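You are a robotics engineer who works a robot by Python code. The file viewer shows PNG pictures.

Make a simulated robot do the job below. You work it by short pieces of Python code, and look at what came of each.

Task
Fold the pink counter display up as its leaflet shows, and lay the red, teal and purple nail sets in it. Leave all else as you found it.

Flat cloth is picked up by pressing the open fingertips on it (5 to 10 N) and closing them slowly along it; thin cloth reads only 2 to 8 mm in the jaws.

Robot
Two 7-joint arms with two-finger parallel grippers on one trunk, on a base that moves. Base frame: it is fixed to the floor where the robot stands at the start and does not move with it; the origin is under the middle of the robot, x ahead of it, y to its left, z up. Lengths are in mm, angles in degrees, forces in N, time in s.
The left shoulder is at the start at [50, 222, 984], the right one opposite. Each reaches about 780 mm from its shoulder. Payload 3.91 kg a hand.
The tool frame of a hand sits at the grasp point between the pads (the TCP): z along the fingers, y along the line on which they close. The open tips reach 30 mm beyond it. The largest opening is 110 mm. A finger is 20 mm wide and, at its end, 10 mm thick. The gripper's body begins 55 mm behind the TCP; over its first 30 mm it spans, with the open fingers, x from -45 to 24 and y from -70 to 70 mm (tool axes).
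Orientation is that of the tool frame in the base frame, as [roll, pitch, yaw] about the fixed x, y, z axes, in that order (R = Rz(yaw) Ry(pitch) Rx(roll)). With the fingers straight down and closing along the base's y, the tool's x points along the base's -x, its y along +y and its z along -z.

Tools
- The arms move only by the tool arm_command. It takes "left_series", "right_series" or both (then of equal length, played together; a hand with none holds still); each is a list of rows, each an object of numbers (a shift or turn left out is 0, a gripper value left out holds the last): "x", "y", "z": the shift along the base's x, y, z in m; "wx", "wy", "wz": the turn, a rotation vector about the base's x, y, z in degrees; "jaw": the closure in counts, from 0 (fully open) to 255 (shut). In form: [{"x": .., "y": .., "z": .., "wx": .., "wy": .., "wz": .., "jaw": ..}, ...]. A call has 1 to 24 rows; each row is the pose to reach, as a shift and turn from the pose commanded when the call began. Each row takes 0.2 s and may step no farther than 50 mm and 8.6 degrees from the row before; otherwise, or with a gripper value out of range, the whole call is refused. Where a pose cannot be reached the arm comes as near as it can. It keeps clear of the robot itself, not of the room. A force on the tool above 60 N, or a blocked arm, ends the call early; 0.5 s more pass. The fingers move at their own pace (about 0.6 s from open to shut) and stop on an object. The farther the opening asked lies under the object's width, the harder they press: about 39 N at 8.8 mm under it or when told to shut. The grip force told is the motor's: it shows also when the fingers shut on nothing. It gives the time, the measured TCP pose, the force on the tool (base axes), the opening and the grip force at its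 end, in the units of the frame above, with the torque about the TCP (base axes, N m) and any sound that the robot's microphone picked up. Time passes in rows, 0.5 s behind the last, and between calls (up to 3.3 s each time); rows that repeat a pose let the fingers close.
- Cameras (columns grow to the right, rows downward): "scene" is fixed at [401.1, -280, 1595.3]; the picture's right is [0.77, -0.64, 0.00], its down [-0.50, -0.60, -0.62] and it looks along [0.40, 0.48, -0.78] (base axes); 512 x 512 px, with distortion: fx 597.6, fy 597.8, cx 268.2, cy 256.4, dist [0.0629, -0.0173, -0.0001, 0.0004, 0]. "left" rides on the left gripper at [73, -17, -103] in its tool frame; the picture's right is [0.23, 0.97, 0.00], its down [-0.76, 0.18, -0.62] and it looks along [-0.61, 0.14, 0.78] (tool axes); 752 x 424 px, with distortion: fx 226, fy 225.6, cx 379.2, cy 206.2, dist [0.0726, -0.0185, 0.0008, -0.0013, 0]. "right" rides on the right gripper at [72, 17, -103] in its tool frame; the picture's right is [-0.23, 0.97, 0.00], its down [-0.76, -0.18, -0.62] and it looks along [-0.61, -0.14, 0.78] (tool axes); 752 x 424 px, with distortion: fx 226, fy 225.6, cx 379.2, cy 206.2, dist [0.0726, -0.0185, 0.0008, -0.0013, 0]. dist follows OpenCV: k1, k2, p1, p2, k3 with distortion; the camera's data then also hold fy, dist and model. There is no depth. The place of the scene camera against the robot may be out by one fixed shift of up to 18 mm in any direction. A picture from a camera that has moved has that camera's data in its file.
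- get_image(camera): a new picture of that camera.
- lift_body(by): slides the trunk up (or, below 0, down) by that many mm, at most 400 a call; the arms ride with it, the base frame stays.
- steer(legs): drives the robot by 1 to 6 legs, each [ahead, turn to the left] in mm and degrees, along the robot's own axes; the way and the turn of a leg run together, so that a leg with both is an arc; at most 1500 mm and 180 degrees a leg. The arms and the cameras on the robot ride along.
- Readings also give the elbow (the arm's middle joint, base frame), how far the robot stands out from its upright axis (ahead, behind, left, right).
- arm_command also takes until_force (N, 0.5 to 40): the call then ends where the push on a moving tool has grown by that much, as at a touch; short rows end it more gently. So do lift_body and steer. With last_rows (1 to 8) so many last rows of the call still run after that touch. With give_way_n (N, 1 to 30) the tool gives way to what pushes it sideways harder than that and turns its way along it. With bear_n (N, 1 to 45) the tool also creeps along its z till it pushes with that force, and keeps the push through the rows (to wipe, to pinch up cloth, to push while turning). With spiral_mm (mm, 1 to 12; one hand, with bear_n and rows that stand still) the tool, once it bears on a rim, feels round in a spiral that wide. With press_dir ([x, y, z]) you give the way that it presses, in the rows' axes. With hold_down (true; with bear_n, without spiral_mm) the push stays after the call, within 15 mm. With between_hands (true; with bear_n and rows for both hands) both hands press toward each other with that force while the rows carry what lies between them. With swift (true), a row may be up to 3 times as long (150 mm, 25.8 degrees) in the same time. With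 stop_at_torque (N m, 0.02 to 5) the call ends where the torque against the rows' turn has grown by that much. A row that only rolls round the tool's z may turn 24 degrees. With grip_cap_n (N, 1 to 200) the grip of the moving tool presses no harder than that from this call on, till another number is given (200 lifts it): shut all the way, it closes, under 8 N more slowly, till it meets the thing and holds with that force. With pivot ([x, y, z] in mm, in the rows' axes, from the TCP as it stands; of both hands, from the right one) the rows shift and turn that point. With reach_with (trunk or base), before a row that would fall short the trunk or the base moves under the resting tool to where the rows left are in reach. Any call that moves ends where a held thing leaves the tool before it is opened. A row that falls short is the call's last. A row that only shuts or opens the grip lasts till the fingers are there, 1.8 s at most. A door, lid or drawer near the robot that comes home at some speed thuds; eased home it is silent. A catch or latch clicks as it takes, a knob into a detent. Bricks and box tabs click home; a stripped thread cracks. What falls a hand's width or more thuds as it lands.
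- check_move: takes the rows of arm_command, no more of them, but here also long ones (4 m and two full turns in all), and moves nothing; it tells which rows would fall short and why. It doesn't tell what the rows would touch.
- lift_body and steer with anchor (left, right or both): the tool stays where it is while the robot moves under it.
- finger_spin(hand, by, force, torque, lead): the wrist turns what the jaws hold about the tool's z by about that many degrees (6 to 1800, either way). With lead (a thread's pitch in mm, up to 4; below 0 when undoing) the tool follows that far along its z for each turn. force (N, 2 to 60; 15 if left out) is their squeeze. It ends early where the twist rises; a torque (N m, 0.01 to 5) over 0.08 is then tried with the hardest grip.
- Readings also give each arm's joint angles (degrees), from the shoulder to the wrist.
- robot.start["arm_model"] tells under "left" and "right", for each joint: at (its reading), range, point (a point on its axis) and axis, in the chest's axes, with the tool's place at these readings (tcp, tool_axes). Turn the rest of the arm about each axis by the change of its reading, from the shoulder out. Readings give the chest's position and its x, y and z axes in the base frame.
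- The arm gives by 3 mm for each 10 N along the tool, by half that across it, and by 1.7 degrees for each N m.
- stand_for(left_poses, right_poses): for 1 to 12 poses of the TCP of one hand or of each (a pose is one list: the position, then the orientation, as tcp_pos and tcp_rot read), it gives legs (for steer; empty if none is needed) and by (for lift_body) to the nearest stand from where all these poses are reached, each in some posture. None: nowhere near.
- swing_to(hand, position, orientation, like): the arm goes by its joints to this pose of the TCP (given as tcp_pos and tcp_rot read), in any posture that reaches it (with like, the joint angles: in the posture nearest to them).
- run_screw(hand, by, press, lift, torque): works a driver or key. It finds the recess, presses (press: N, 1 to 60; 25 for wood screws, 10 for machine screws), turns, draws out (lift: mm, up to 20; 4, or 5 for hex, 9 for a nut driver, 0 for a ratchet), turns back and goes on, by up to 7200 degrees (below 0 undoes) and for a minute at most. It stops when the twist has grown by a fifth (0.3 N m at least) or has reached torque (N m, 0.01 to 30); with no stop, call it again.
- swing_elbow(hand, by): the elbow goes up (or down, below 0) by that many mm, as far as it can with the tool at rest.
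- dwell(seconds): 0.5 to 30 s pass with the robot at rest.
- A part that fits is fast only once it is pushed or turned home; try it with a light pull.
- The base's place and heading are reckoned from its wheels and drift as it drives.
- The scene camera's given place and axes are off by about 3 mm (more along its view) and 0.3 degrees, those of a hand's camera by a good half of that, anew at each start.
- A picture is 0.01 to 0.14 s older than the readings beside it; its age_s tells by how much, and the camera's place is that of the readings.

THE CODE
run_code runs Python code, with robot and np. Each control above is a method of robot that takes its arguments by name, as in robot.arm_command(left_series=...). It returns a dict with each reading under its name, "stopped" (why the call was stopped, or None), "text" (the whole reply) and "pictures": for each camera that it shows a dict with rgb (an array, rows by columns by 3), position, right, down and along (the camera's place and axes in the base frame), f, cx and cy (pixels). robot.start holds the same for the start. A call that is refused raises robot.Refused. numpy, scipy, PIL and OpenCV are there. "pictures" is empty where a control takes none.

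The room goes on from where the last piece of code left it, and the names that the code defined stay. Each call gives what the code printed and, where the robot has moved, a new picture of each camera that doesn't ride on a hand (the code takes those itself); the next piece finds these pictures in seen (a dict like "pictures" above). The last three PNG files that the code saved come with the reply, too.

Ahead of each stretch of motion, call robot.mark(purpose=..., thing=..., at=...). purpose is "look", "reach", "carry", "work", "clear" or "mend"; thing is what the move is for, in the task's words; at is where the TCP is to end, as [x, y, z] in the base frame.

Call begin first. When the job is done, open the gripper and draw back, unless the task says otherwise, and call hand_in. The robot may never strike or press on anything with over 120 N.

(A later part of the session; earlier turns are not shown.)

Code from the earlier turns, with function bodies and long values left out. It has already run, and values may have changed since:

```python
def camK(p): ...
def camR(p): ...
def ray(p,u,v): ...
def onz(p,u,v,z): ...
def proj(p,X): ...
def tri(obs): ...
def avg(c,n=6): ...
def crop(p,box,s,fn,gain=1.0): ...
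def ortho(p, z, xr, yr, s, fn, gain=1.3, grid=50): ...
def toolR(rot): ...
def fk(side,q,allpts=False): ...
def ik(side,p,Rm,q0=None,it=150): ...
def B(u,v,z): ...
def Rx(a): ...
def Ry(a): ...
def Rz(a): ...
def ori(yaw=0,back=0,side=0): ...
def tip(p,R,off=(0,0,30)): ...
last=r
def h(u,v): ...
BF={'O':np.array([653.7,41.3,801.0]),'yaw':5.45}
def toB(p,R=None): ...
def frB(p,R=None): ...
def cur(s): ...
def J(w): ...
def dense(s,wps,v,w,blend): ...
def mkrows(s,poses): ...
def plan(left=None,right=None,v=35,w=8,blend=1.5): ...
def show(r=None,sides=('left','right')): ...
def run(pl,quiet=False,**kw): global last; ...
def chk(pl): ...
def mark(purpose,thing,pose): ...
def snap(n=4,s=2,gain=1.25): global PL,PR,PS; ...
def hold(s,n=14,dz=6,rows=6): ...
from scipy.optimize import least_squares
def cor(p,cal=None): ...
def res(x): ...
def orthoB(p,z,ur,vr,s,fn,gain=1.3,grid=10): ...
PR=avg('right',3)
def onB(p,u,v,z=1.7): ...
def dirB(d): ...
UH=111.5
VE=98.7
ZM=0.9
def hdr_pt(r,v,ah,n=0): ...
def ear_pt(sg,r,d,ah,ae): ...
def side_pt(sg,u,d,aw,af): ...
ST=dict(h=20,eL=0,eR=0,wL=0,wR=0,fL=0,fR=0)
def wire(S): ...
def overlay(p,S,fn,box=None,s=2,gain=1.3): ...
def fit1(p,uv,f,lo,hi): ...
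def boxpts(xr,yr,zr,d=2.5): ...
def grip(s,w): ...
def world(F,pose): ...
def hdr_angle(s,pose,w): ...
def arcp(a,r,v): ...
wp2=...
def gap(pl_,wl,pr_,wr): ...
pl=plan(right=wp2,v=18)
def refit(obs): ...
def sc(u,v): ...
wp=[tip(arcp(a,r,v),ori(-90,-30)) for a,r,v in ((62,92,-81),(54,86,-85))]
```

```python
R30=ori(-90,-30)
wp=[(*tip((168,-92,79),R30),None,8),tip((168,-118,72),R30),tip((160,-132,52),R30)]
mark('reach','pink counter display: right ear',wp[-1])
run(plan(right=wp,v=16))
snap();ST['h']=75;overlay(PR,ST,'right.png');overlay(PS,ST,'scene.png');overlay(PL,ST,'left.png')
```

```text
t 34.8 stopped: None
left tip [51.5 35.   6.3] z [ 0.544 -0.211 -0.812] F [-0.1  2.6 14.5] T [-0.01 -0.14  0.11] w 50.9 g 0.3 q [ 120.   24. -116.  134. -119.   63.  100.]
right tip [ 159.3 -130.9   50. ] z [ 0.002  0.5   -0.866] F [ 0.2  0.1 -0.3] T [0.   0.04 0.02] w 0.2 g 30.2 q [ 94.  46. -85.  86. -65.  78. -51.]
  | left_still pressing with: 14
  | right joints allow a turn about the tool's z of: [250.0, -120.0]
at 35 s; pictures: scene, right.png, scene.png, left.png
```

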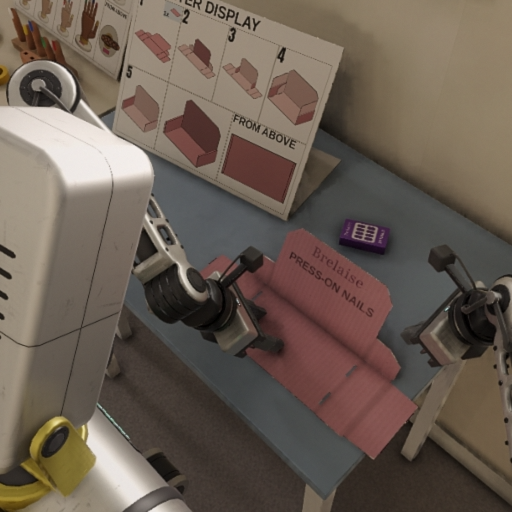

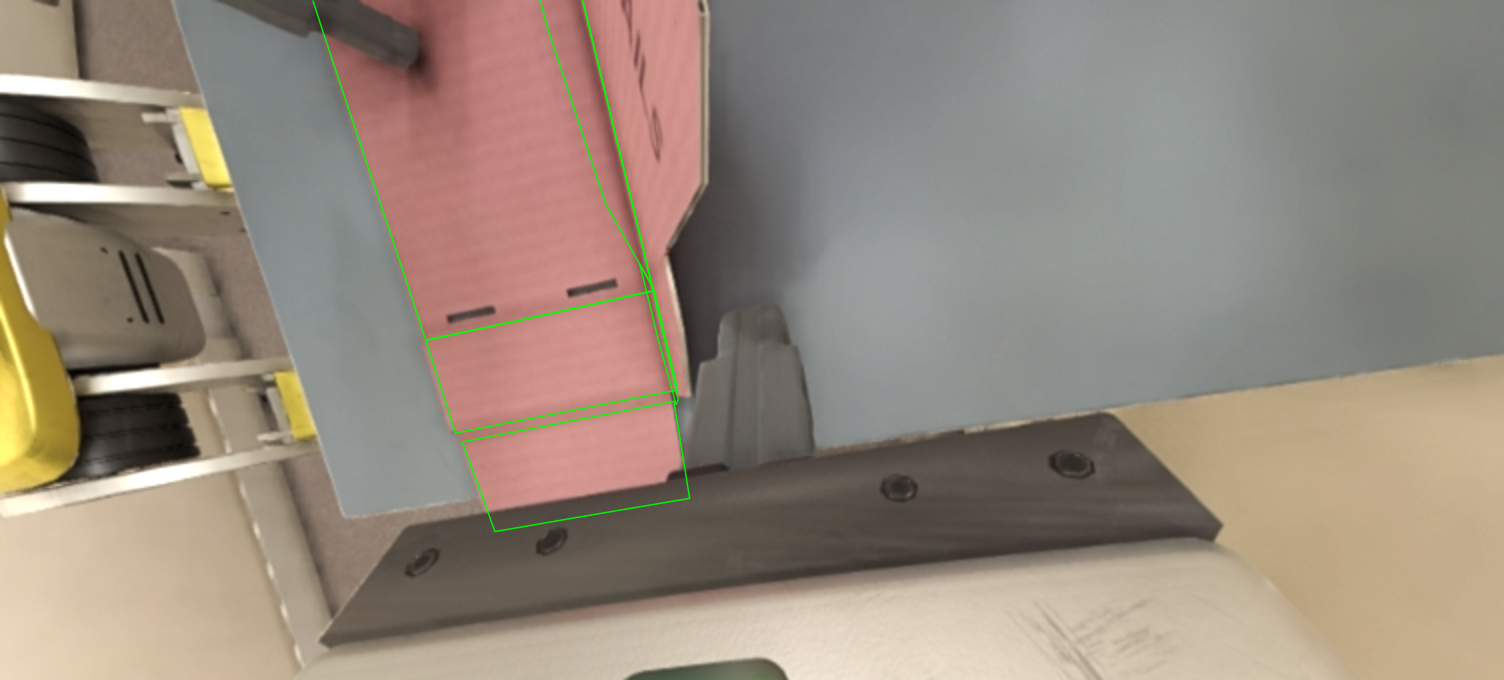

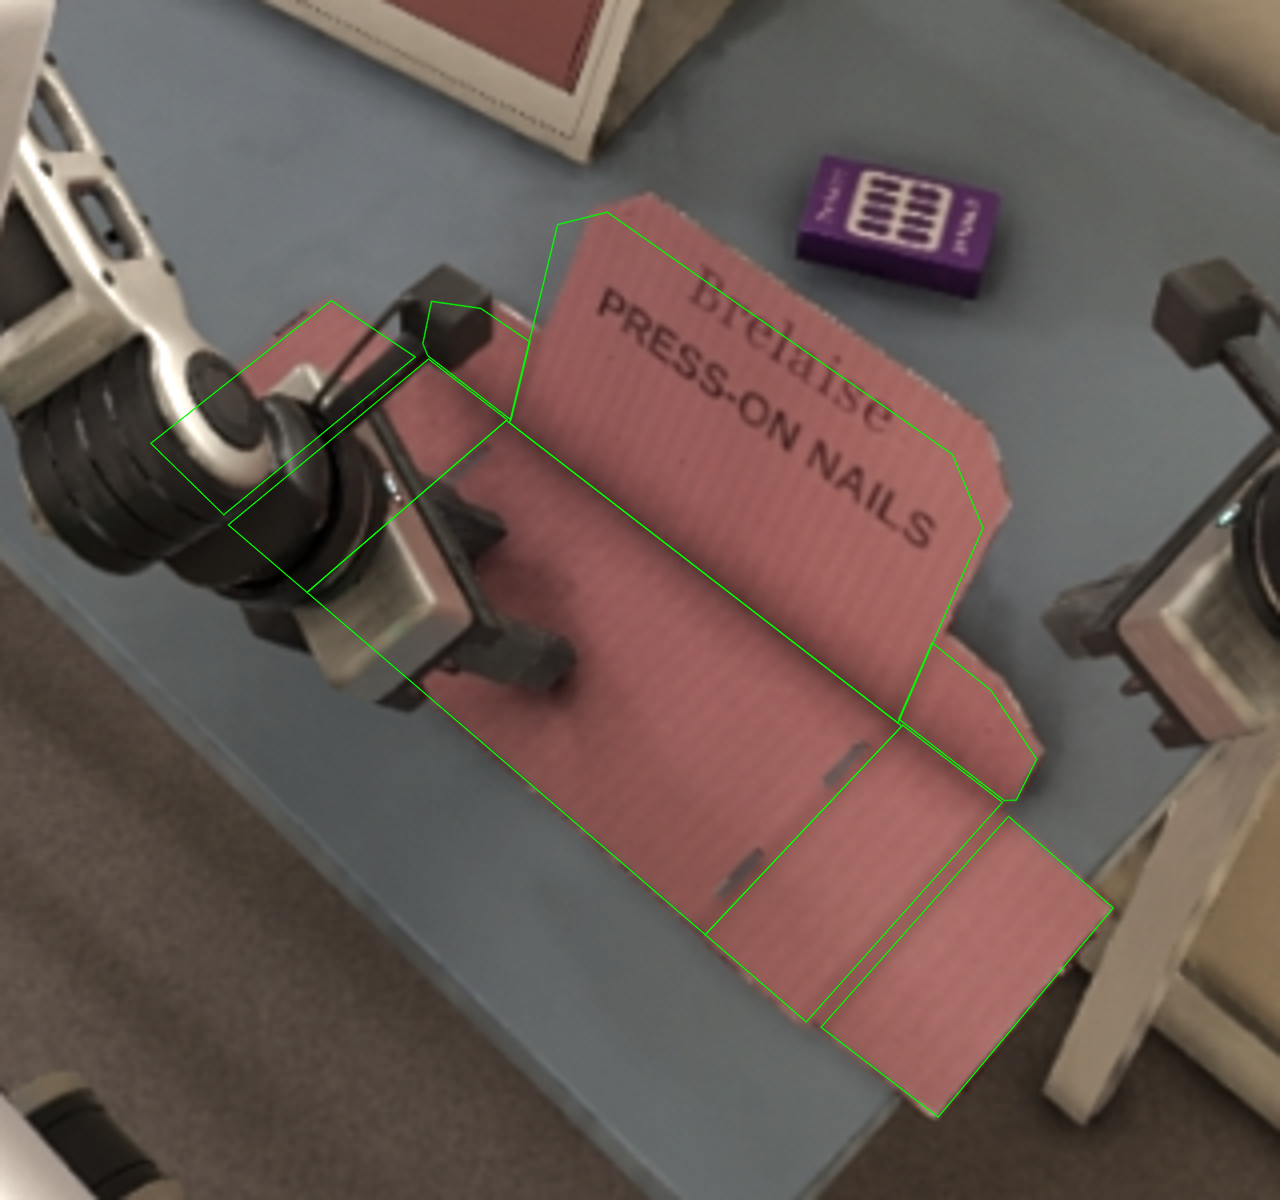

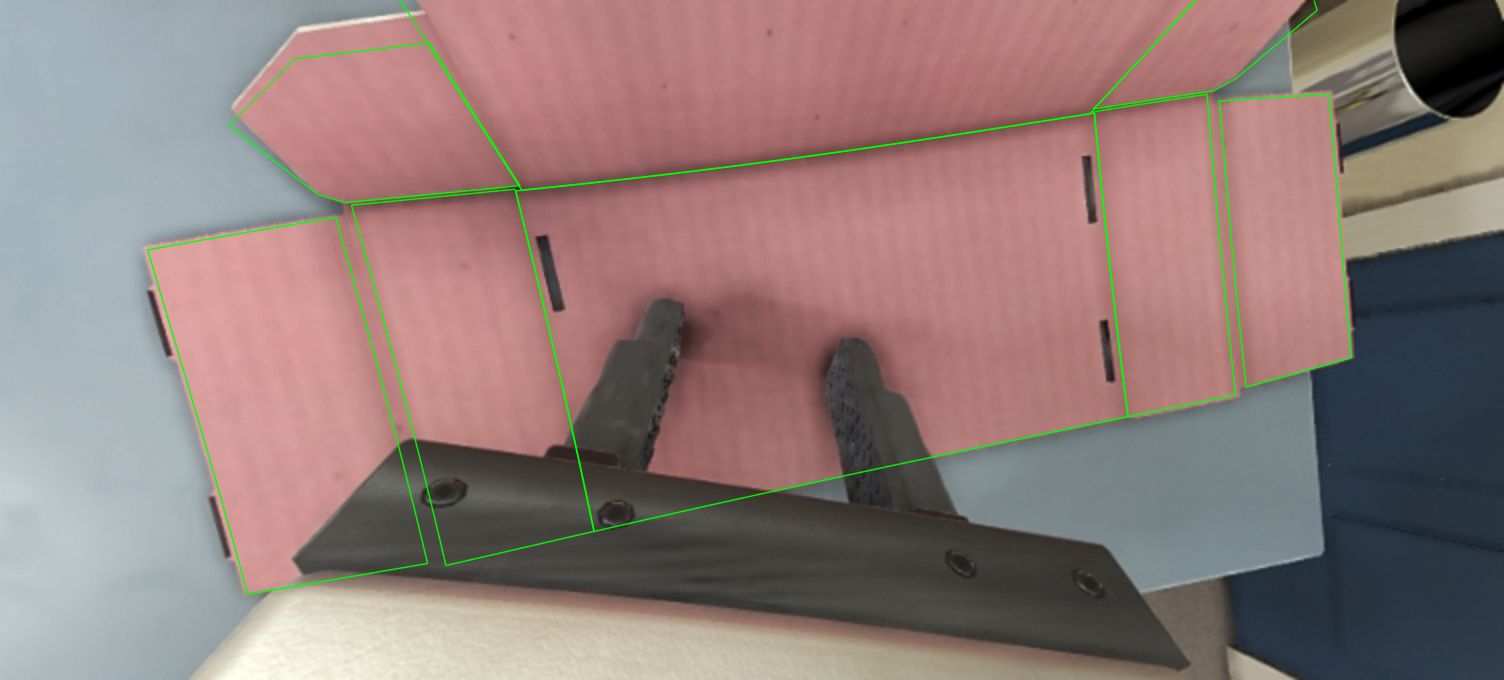

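```python
print(fit1(PS,sc(649,193),lambda a:hdr_pt(124.6,79,a),40,120),fit1(PR,h(704,185),lambda a:hdr_pt(105,-99,a),40,120))
S4,L4,R4=PS,PL,PR
pL,RL=cur('left');cp=pL+RL@[-10,0,30];print(cp,np.degrees(np.arctan2(RL[0,1],-RL[1,1])))
ch=frB(last['chest position']);print(ch)
for yaw in (158.5,150):
  for lean in (45,50,55,58,62):
    ps=tip(cp,ori(yaw,-lean),(-10,0,30));o={}
    for k,X in world(grip('left',51),ps).items():
        r=np.hypot(X[:,0]-UH,X[:,2]-ZM);m=(abs(X[:,1])<99)&(r<125.5)&(r+abs(X[:,1])<205)&(X[:,2]>2)
        if m.any(): o[k]=round(np.degrees(np.arctan2(X[m,2]-ZM,X[m,0]-UH)).min(),1)
    print(yaw,lean,o,'body z',world(grip('left',51),ps)['body'][:,2].min().round(1),robot.check_move(left_series=mkrows('left',[ps]))['text'])
```

```text
(np.float64(63.25), np.float64(0.4)) (np.float64(63.0), np.float64(3.1))
[43.97489544 37.94451476  0.50211919] -21.328754875583893
[-336.66289901   16.33138074  183.8       ]
158.5 45 {'f+': np.float64(150.4), 'f-': np.float64(142.8), 'body': np.float64(135.6)} body z 35.9 every row is in reach
158.5 50 {'f+': np.float64(153.0), 'f-': np.float64(146.3)} body z 28.3 every row is in reach
158.5 55 {'f+': np.float64(155.5), 'f-': np.float64(149.5)} body z 20.6 every row is in reach
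158.5 58 {'f+': np.float64(157.1), 'f-': np.float64(151.4)} body z 15.9 every row is in reach
158.5 62 {'f+': np.float64(159.0), 'f-': np.float64(153.7)} body z 9.5 left hand would fall short: row 1 (row 1: joint 4 at its end (1 is at the shoulder); short by 5.0 mm and 6.0 degrees; the last pose is in reach with the trunk moved by 50.0 mm; with reach_with the robot looks for a place from which the rows are in reach)
150 45 {'f+': np.float64(150.7), 'f-': np.float64(140.0), 'body': np.float64(133.2)} body z 35.9 every row is in reach
150 50 {'f+': np.float64(153.5), 'f-': np.float64(143.6), 'body': np.float64(138.2)} body z 28.3 every row is in reach
150 55 {'f+': np.float64(156.0), 'f-': np.float64(147.0)} body z 20.6 every row is in reach
150 58 {'f+': np.float64(157.2), 'f-': np.float64(149.0)} body z 15.9 left hand would fall short: row 1 (row 1: joint 4 at its end (1 is at the shoulder); short by 3.0 mm and 6.0 degrees; the last pose is in reach with the trunk moved by 50.0 mm; with reach_with the robot looks for a place from which the rows are in reach)
150 62 {'f+': np.float64(159.2), 'f-': np.float64(151.6)} body z 9.5 left hand would fall short: row 1 (row 1: joint 4 at its end (1 is at the shoulder); short by 7.0 mm and 8.0 degrees; the last pose is in reach with the trunk moved by 50.0 mm; with reach_with the robot looks for a place from which the rows are in reach)
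at 35 s; pictures: scene
```

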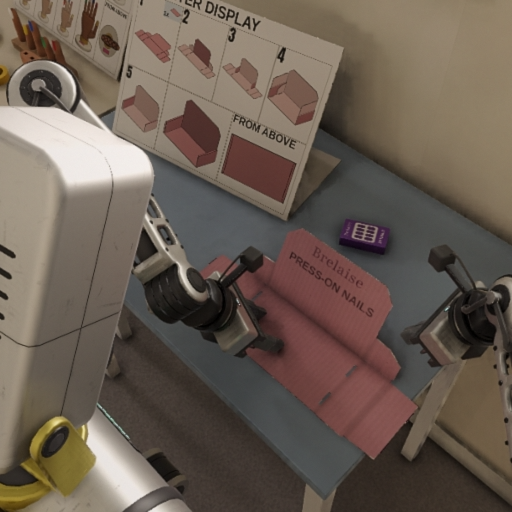

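```python
R45=ori(-90,-45);RL2=ori(135,-35);cpo=(-10,0,30)
wl=[(*tip(cp+[0,3,14],RL,cpo),51,14),(*tip((46,138,18),RL2,cpo),70),(*tip((46,142,9),RL2,cpo),70,10)]
wr=[tip(arcp(46,82,-120),R45),tip(arcp(44,82,-91),R45)]
for w_ in wr: print(hdr_angle('right',w_,0))
pl=plan(left=wl,right=wr,v=30);chk(pl)
print([hdr_angle('left',x,70) for x in pl['left']][-1])
mark('mend','pink counter display: hold at the side to crease the back panel fully',wl[-1])
run(pl,quiet=True)
mark('work','pink counter display: hold the blank down',tip((46,142,1),RL2,cpo))
hold('left',20,dz=4,rows=5)
snap();ST['h']=63;overlay(PR,ST,'right.png');overlay(PS,ST,'scene.png');overlay(PL,ST,'left.png')
```

```text
{}
{'f+': (np.float64(35.9), np.float64(52.8)), 'f-': (np.float64(40.2), np.float64(57.8))}
rows 7 every row is in reach
{'f+': (np.float64(167.1), np.float64(167.1))}
t 37.8 stopped: None
left tip [ 50.2 137.2   6.7] z [ 0.408 -0.407 -0.817] F [-1.3  2.7 19. ] T [-0.2   0.03  0.01] w 70.0 g 0.1 q [ 121.   62. -123.  139. -107.   46.   40.]
right tip [169.  -91.6  55.7] z [ 0.002  0.703 -0.711] F [-0.4 -0.2 -0.5] T [ 0.05 -0.01 -0.02] w 0.2 g 30.3 q [ 87.  44. -80.  84. -56.  70. -56.]
  | left_mean force: [-2.56, 3.39, 22.48]
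  | left_still pressing with: 20
  | right_mean force: [-0.08, -0.17, -0.03]
  | left joints allow a turn about the tool's z of: [220.0, -130.0]
at 38 s; pictures: scene, right.png, scene.png, left.png
```

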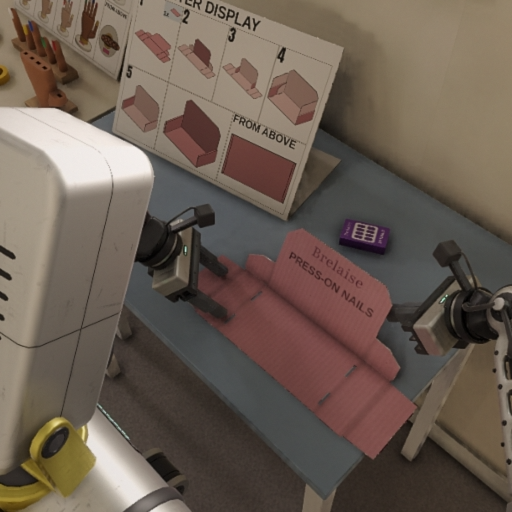

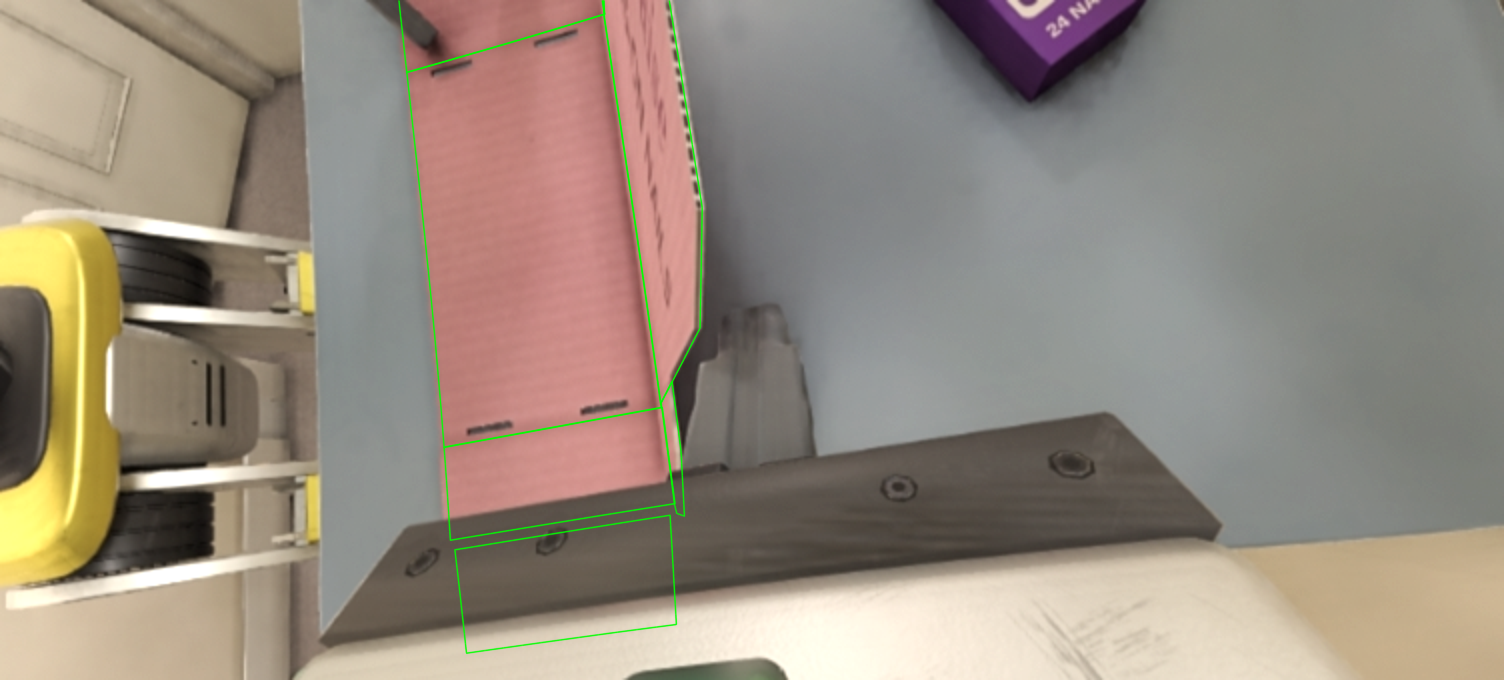

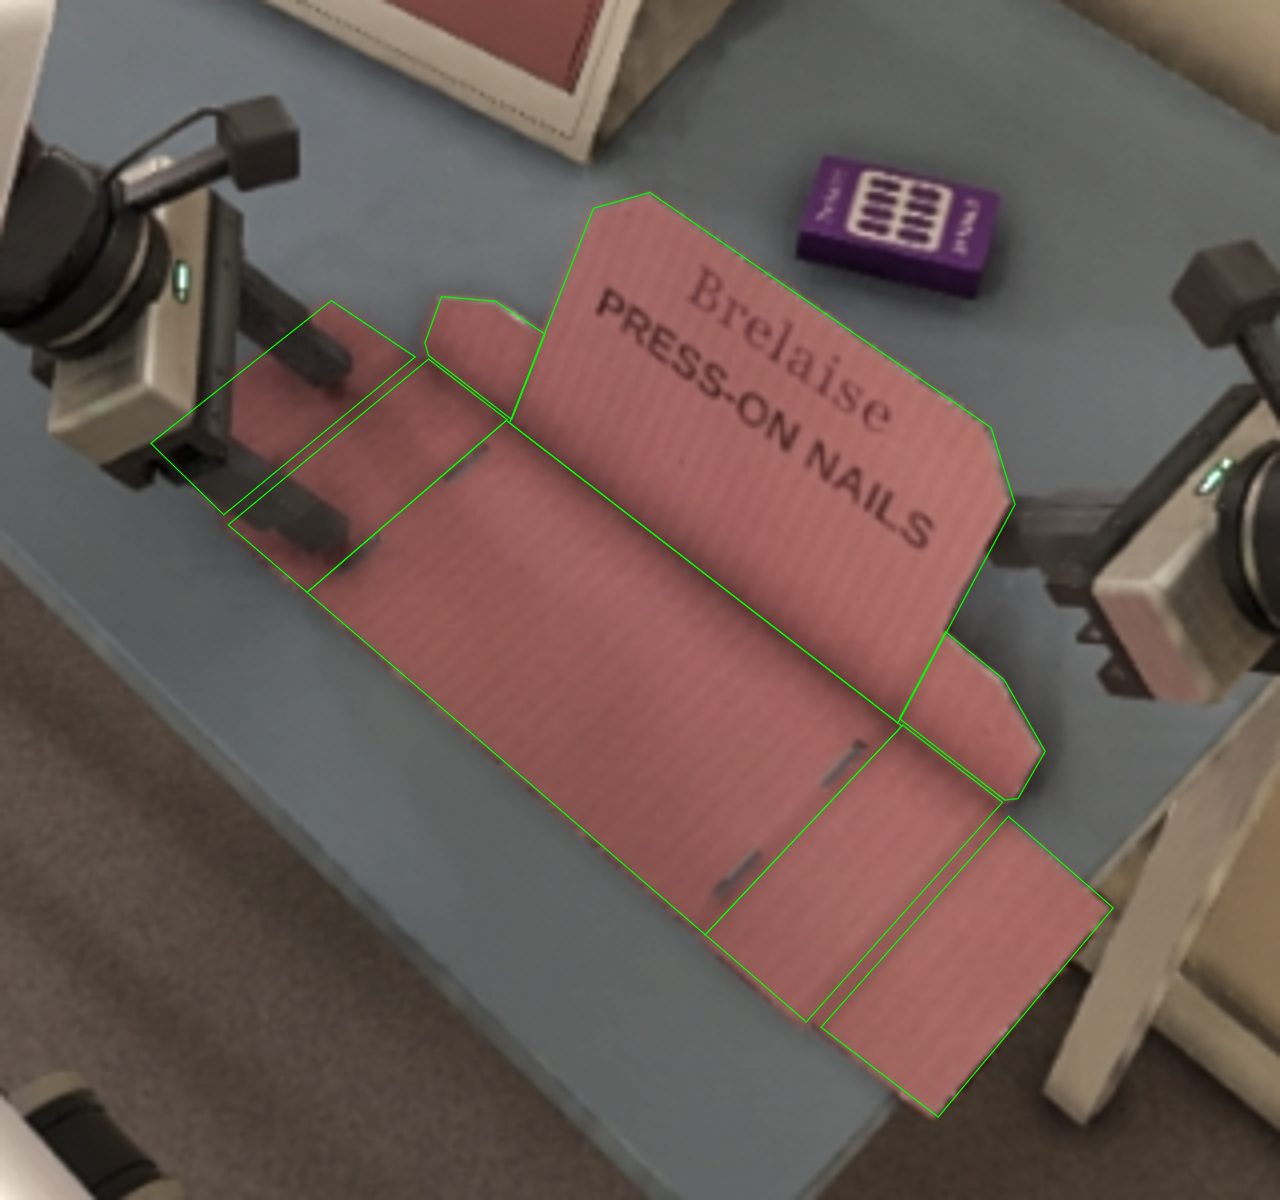

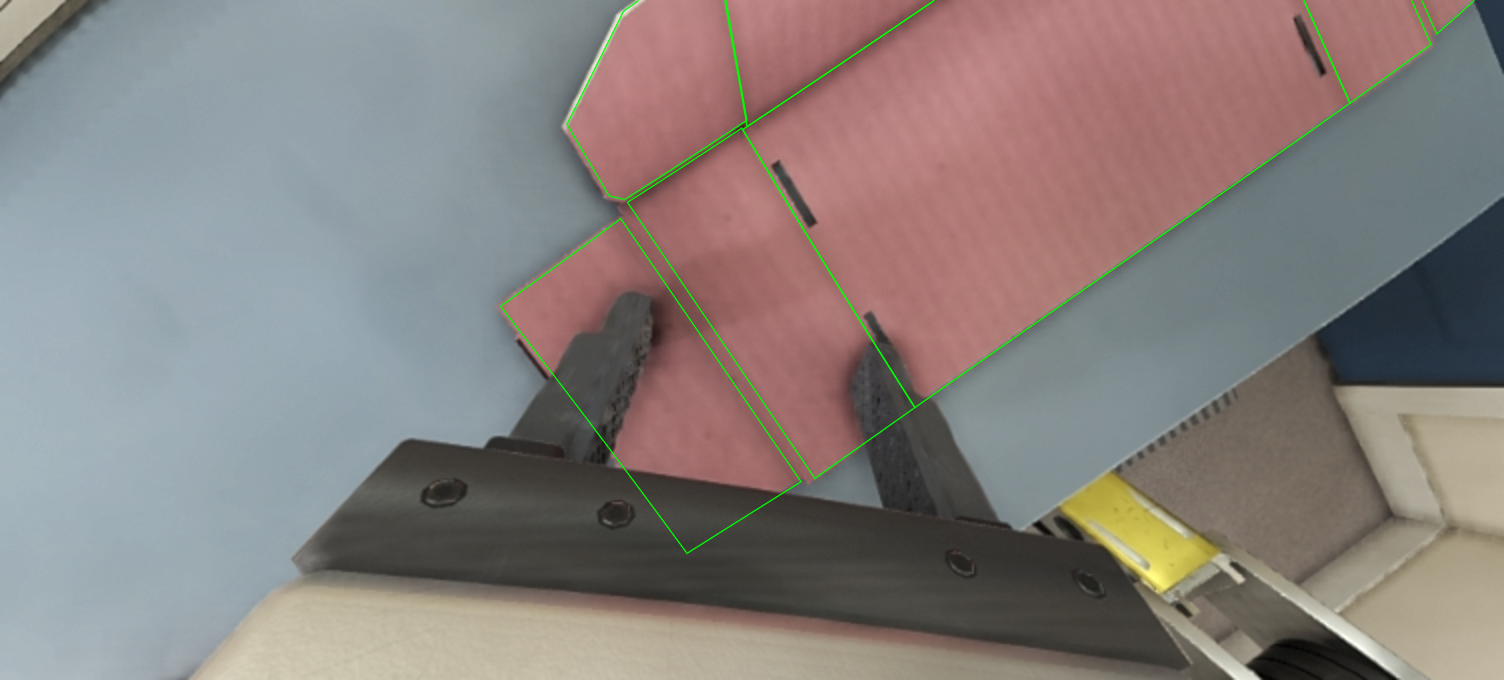

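```python
def hpose(th,r,v):
    # lowest near corner of the fingertips on the panel's back
    P_=hdr_pt(r,v,th,-0.3);return tip(P_,R45,(-10,-9,30))
fw=[tip(arcp(a,r,v),R45) for a,r,v in ((55,79,-90),(68,77,-89),(80,77,-86))]+[hpose(a,r,v) for a,r,v in ((100,72,-86),(112,75,-82),(124,77,-81),(136,78,-81),(148,78,-81),(158,78,-81),(166,78,-81))]
for w_ in fw: print((w_[0]+w_[1]@[0,0,30]).round(),hdr_angle('right',w_,0)['f-'])
pl=plan(right=fw,v=16);chk(pl)
mark('work','pink counter display: crease the back panel',fw[-1])
run(pl)
A=avg('scene',3);ST['h']=166;overlay(A,ST,'a.png')
bk=[hpose(a,r,v) for a,r,v in ((154,78,-81),(140,78,-81),(126,78,-82),(112,77,-85),(100,75,-90),(90,74,-96))]+[tip((130,-108,78),R45),tip((138,-126,58),R45)]
mark('reach','pink counter display: right ear',bk[-1])
run(plan(right=bk,v=20))
snap();ST['h']=90;overlay(A,dict(ST,h=166),'a.png');overlay(PR,ST,'right.png');overlay(PS,ST,'scene.png')
```

```text
[157. -90.  66.] (np.float64(51.8), np.float64(71.2))
[140. -89.  72.] (np.float64(65.8), np.float64(81.9))
[125. -86.  77.] (np.float64(79.0), np.float64(91.3))
[108. -79.  79.] (np.float64(91.7), np.float64(101.7))
[ 93. -75.  78.] (np.float64(99.9), np.float64(112.5))
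[ 78. -74.  72.] (np.float64(107.9), np.float64(124.4))
[ 65. -74.  62.] (np.float64(115.9), np.float64(136.3))
[ 55. -74.  50.] (np.float64(123.1), np.float64(148.2))
[ 48. -74.  37.] (np.float64(130.0), np.float64(158.1))
[ 45. -74.  27.] (np.float64(135.7), np.float64(166.0))
rows 12 every row is in reach
t 40.4 stopped: None
left tip [ 50.2 137.2   6.7] z [ 0.407 -0.41  -0.816] F [-0.4  2.7 18.6] T [-0.18 -0.01 -0.13] w 70.1 g 0.0 q [ 121.   62. -123.  139. -107.   46.   39.]
right tip [ 47.3 -72.9  35.6] z [ 0.006  0.721 -0.693] F [ 3.7  1.7 17.1] T [ 0.29  0.05 -0.12] w 0.2 g 29.9 q [ 84.  60. -82. 117. -63.  56. -42.]
  | left_still pressing with: 20
  | right joints allow a turn about the tool's z of: [250.0, -130.0]
t 45.4 stopped: None
left tip [ 50.3 137.1   6.7] z [ 0.406 -0.409 -0.817] F [-2.7  4.1 20.2] T [-0.14  0.08 -0.08] w 70.1 g 0.0 q [ 120.   62. -123.  139. -107.   46.   40.]
right tip [ 135.2 -129.1   49.9] z [-0.012  0.697 -0.717] F [-0.9 -0.6 -0.8] T [-0.   -0.02  0.01] w 0.2 g 29.8 q [ 85.  53. -80.  91. -56.  71. -58.]
  | left_still pressing with: 20
  | right joints allow a turn about the tool's z of: [260.0, -120.0]
at 45 s; pictures: scene, a.png, right.png, scene.png
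```

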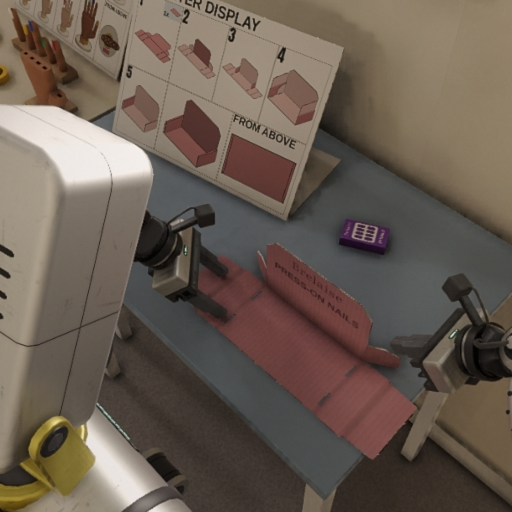

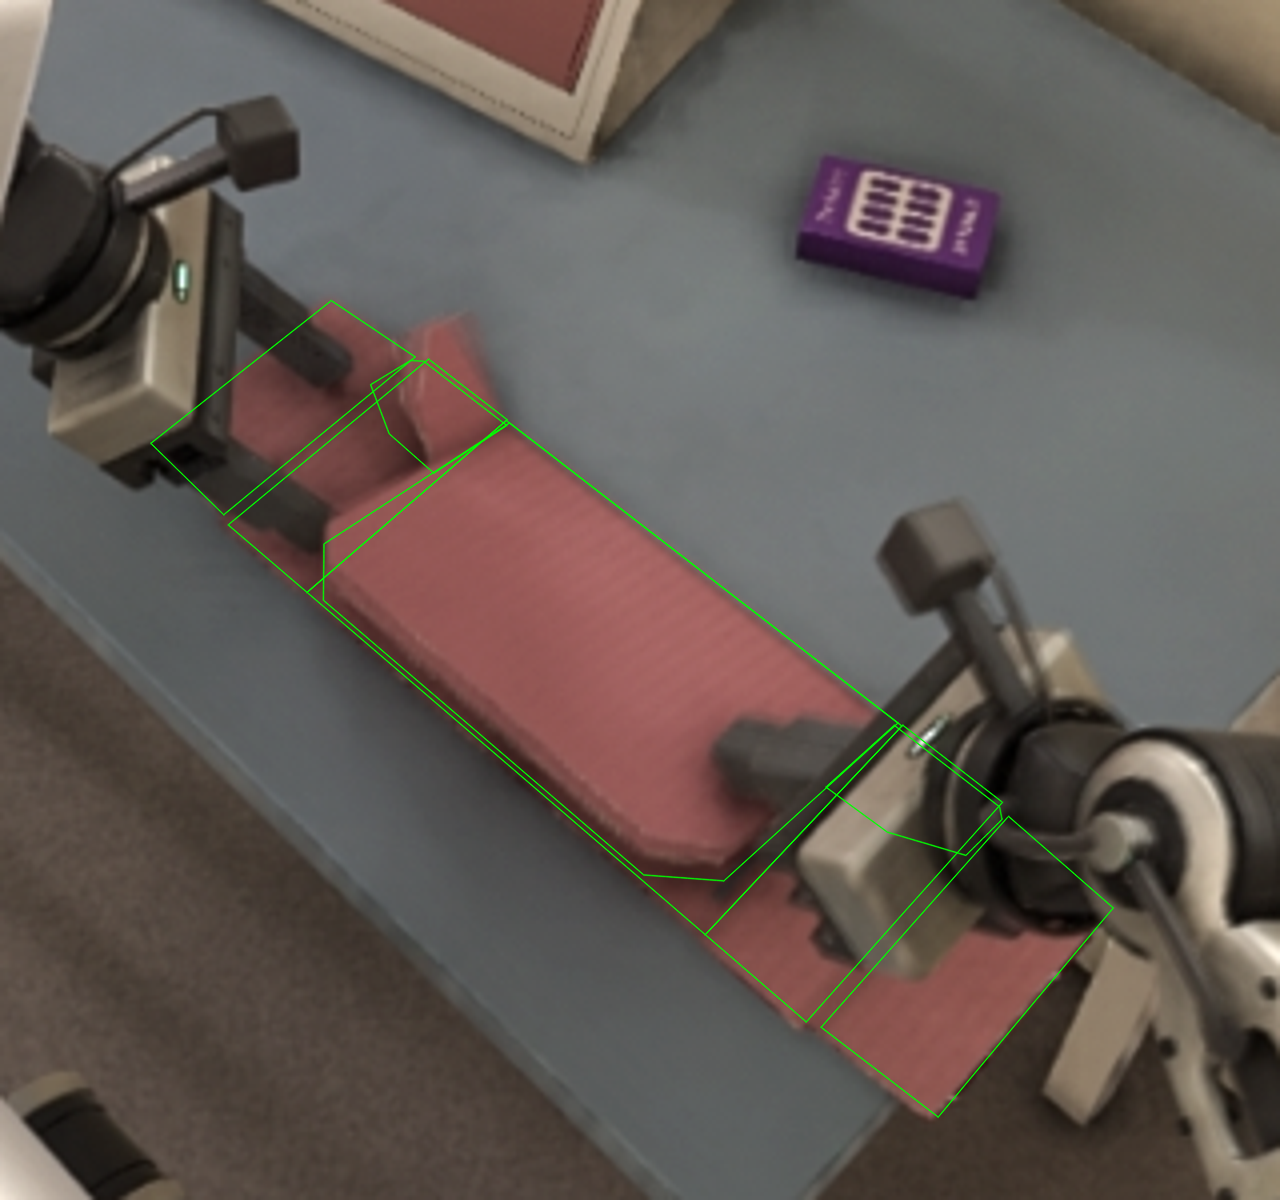

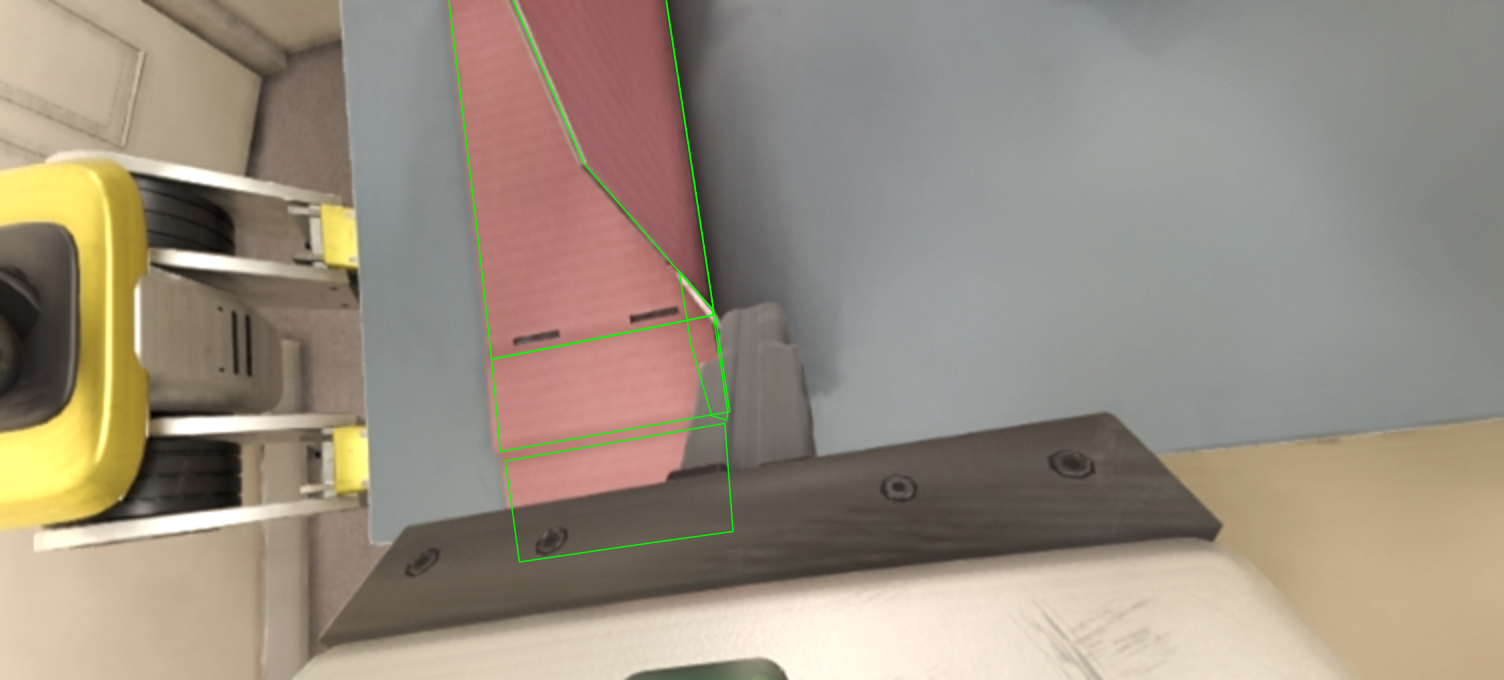

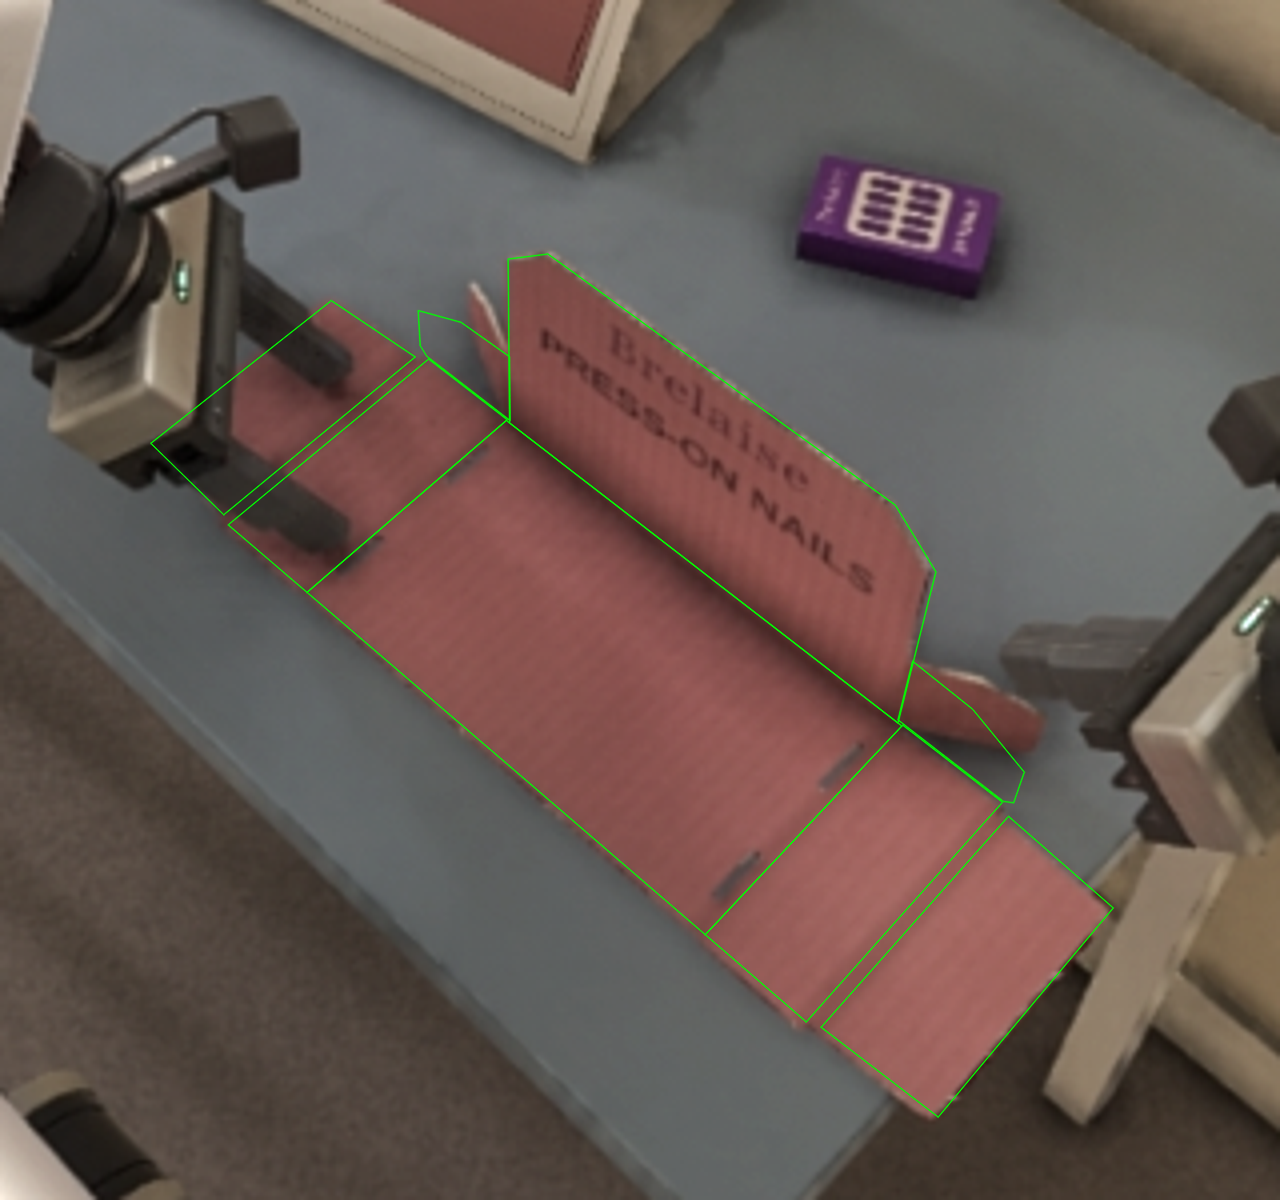

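```python
overlay(PL,ST,'left.png')
print(fit1(PS,sc(1045,716),lambda a:ear_pt(-1,29.5,51.2,90,a),-90,90),fit1(PS,sc(472,284),lambda a:ear_pt(1,29.5,51.2,90,a),-90,90))
print(frB(last['chest position']))
def earpose(sg,a,w,rad=39,z=21,lean=45):
    # near finger's leading tip edge on the ear's outer face
    R=ori(90*sg,-lean);t=np.radians(a)
    c=np.array([UH-rad*np.sin(t)+0.8*np.cos(t),sg*(VE+rad*np.cos(t)+0.8*np.sin(t)),z])
    back=8.5*np.clip((100-a)/25,0,1)
    return (*tip(c+[back+w/2,0,0],R,(10,0,30)),w)
def lead(sg,u,v,z,w,lean=45): return (*tip((u+10+w/2,sg*v,z),ori(90*sg,-lean),(10,0,30)),w)
wp=[lead(-1,146,132,48,40),lead(-1,147,134,21,54)]
pl=plan(right=wp,v=18);chk(pl)
mark('reach','pink counter display: right ear',wp[-1])
run(pl)
ST.update(eL=-30,eR=-30)
snap();overlay(PL,ST,'left.png');overlay(PR,ST,'right.png');overlay(PS,ST,'scene.png')
```

```text
(np.float64(-27.75), np.float64(1.1)) (np.float64(-29.25), np.float64(0.2))
[-335.87536684   17.84788761  185.5       ]
rows 6 every row is in reach
t 47.1 stopped: None
left tip [ 50.3 137.1   6.7] z [ 0.406 -0.409 -0.817] F [-2.3  4.3 19.3] T [-0.12  0.04 -0.08] w 70.1 g 0.0 q [ 120.   62. -123.  139. -107.   46.   40.]
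right tip [ 186.4 -138.1   15.1] z [ 0.004  0.705 -0.71 ] F [0.1 0.8 0. ] T [ 0.    0.   -0.01] w 55.2 g 0.1 q [ 82.  46. -79.  76. -56.  73. -67.]
  | left_still pressing with: 20
  | right joints allow a turn about the tool's z of: [270.0, -110.0]
at 47 s; pictures: scene, left.png, right.png, scene.png
```

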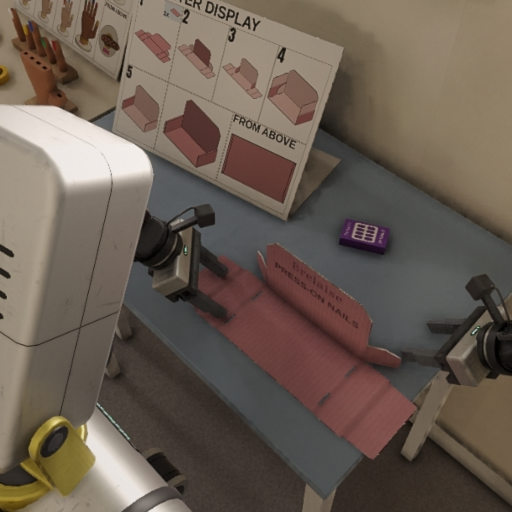

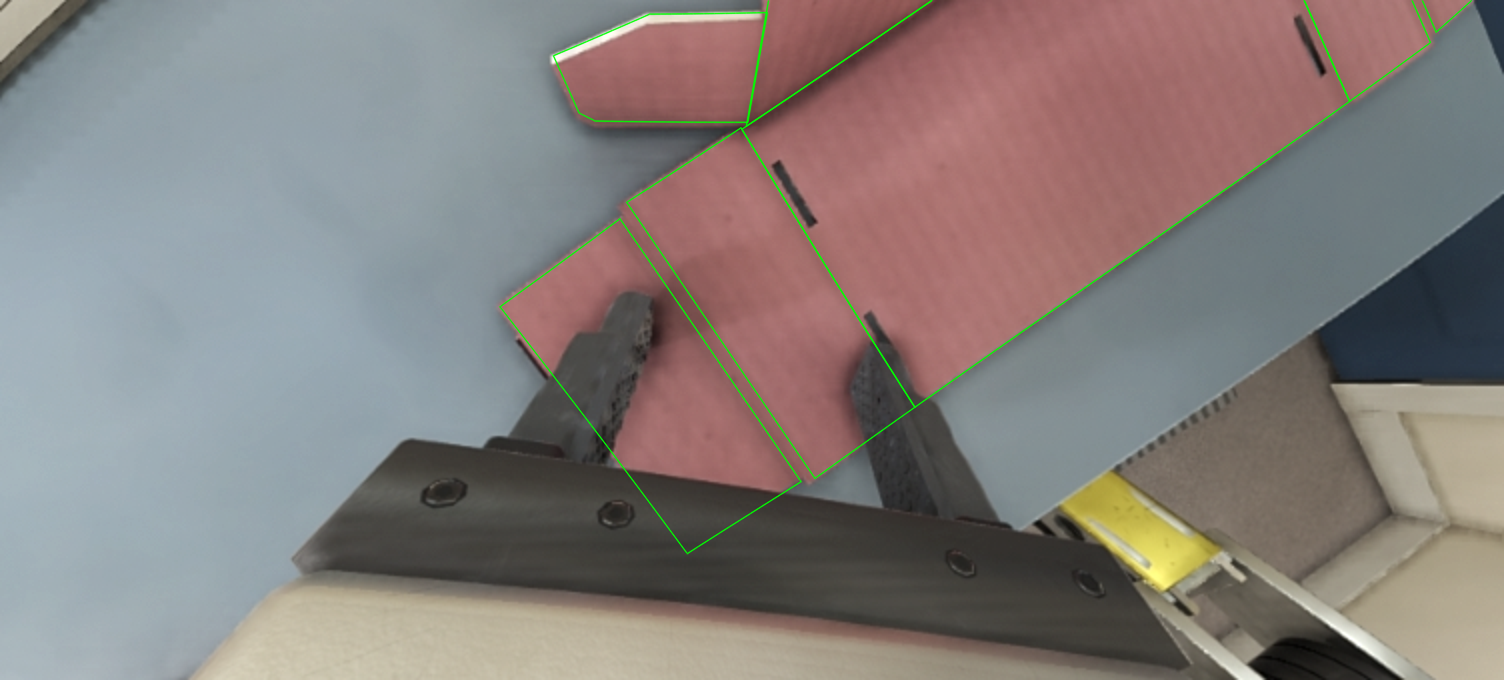

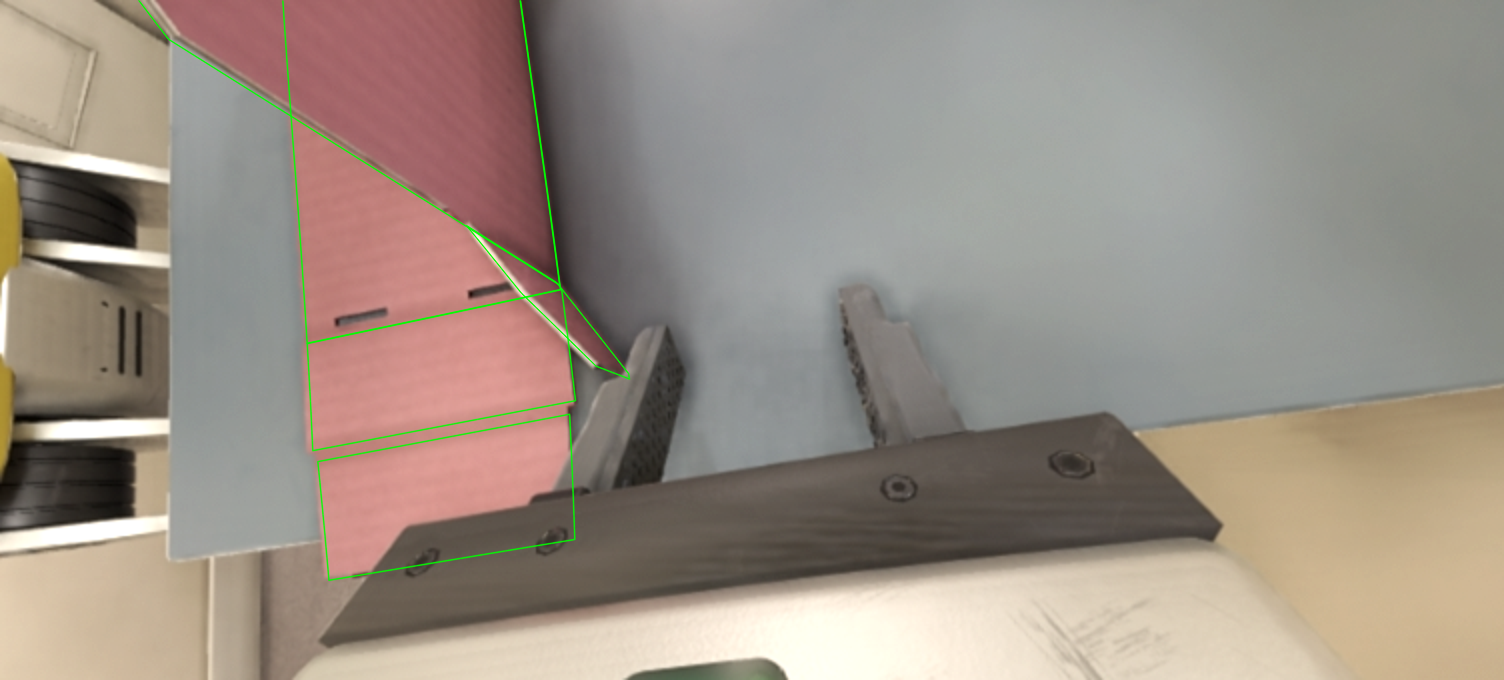

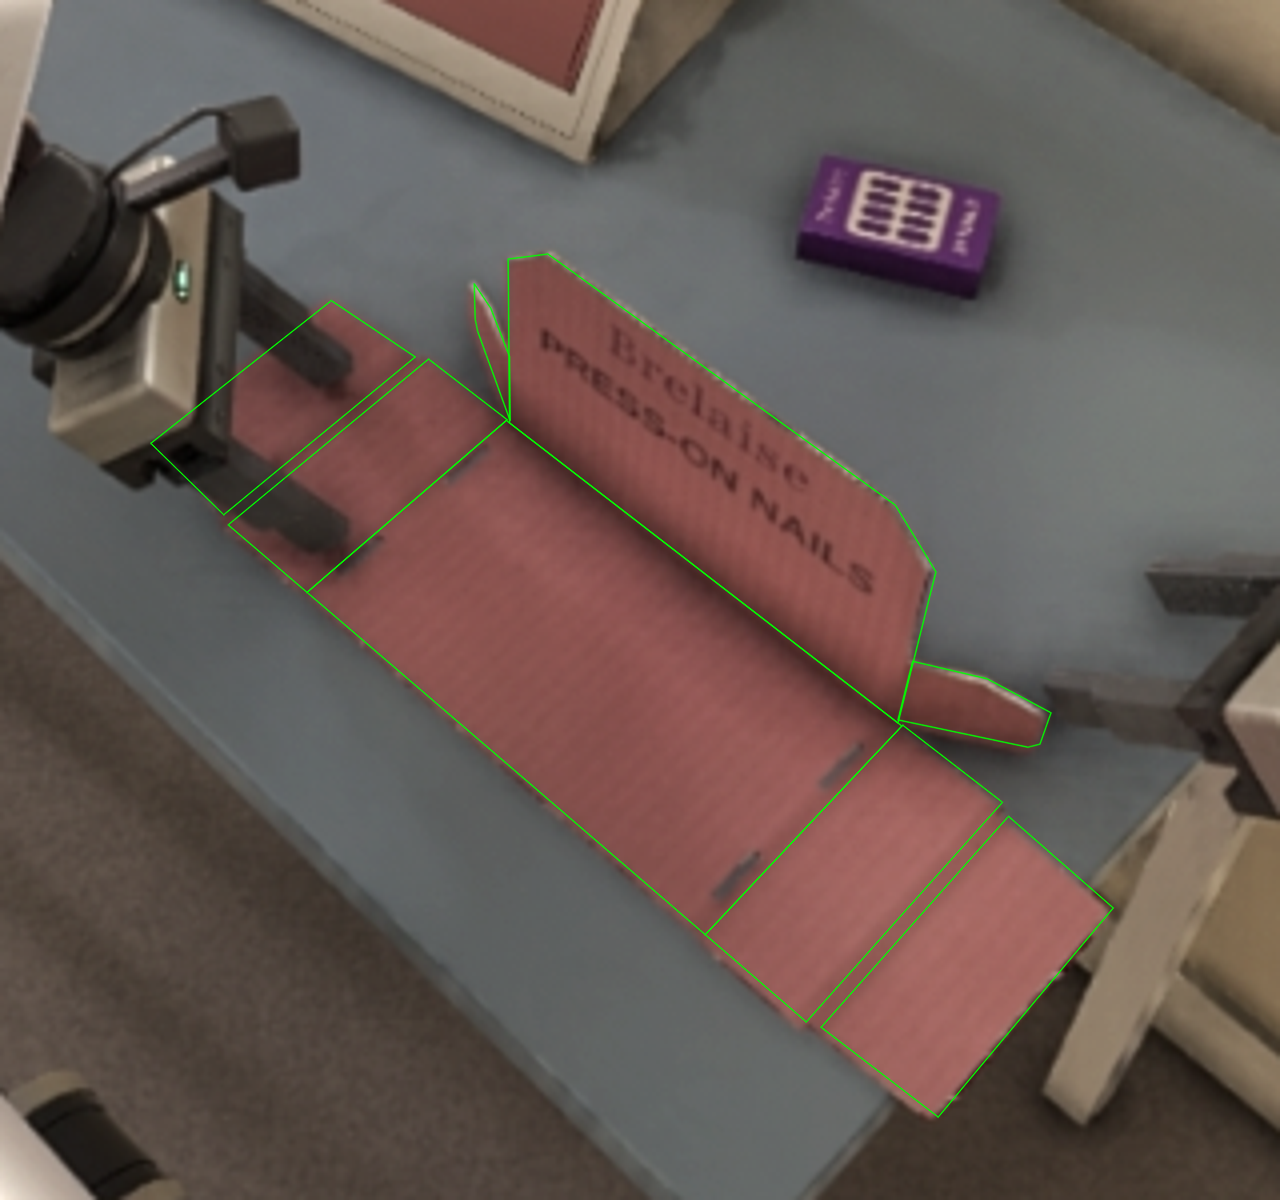

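```python
wp=[lead(-1,130,136,21,54),lead(-1,114,137,21,54)]+[earpose(-1,a,54) for a in (12,25,38,50,62,75,88,100)]
pl=plan(right=wp,v=8);chk(pl)
mark('work','pink counter display: fold the right ear in',wp[-1])
run(pl,until_force=7)
ST.update(eR=100)
snap();overlay(PL,ST,'left.png');overlay(PR,ST,'right.png');overlay(PS,ST,'scene.png')
```

```text
rows 16 every row is in reach
t 52.0 stopped: None
left tip [ 50.3 137.1   6.7] z [ 0.406 -0.409 -0.817] F [-1.7  3.5 19.5] T [-0.14  0.05 -0.07] w 70.1 g 0.1 q [ 121.   62. -123.  139. -107.   46.   39.]
right tip [  98.8 -100.7   13.7] z [-0.004  0.71  -0.705] F [ 1.1 -0.6  0.3] T [-0.04 -0.01  0.03] w 55.2 g 0.1 q [ 82.  57. -82. 103. -59.  62. -53.]
  | left_still pressing with: 20
  | right joints allow a turn about the tool's z of: [260.0, -120.0]
at 52 s; pictures: scene, left.png, right.png, scene.png
```

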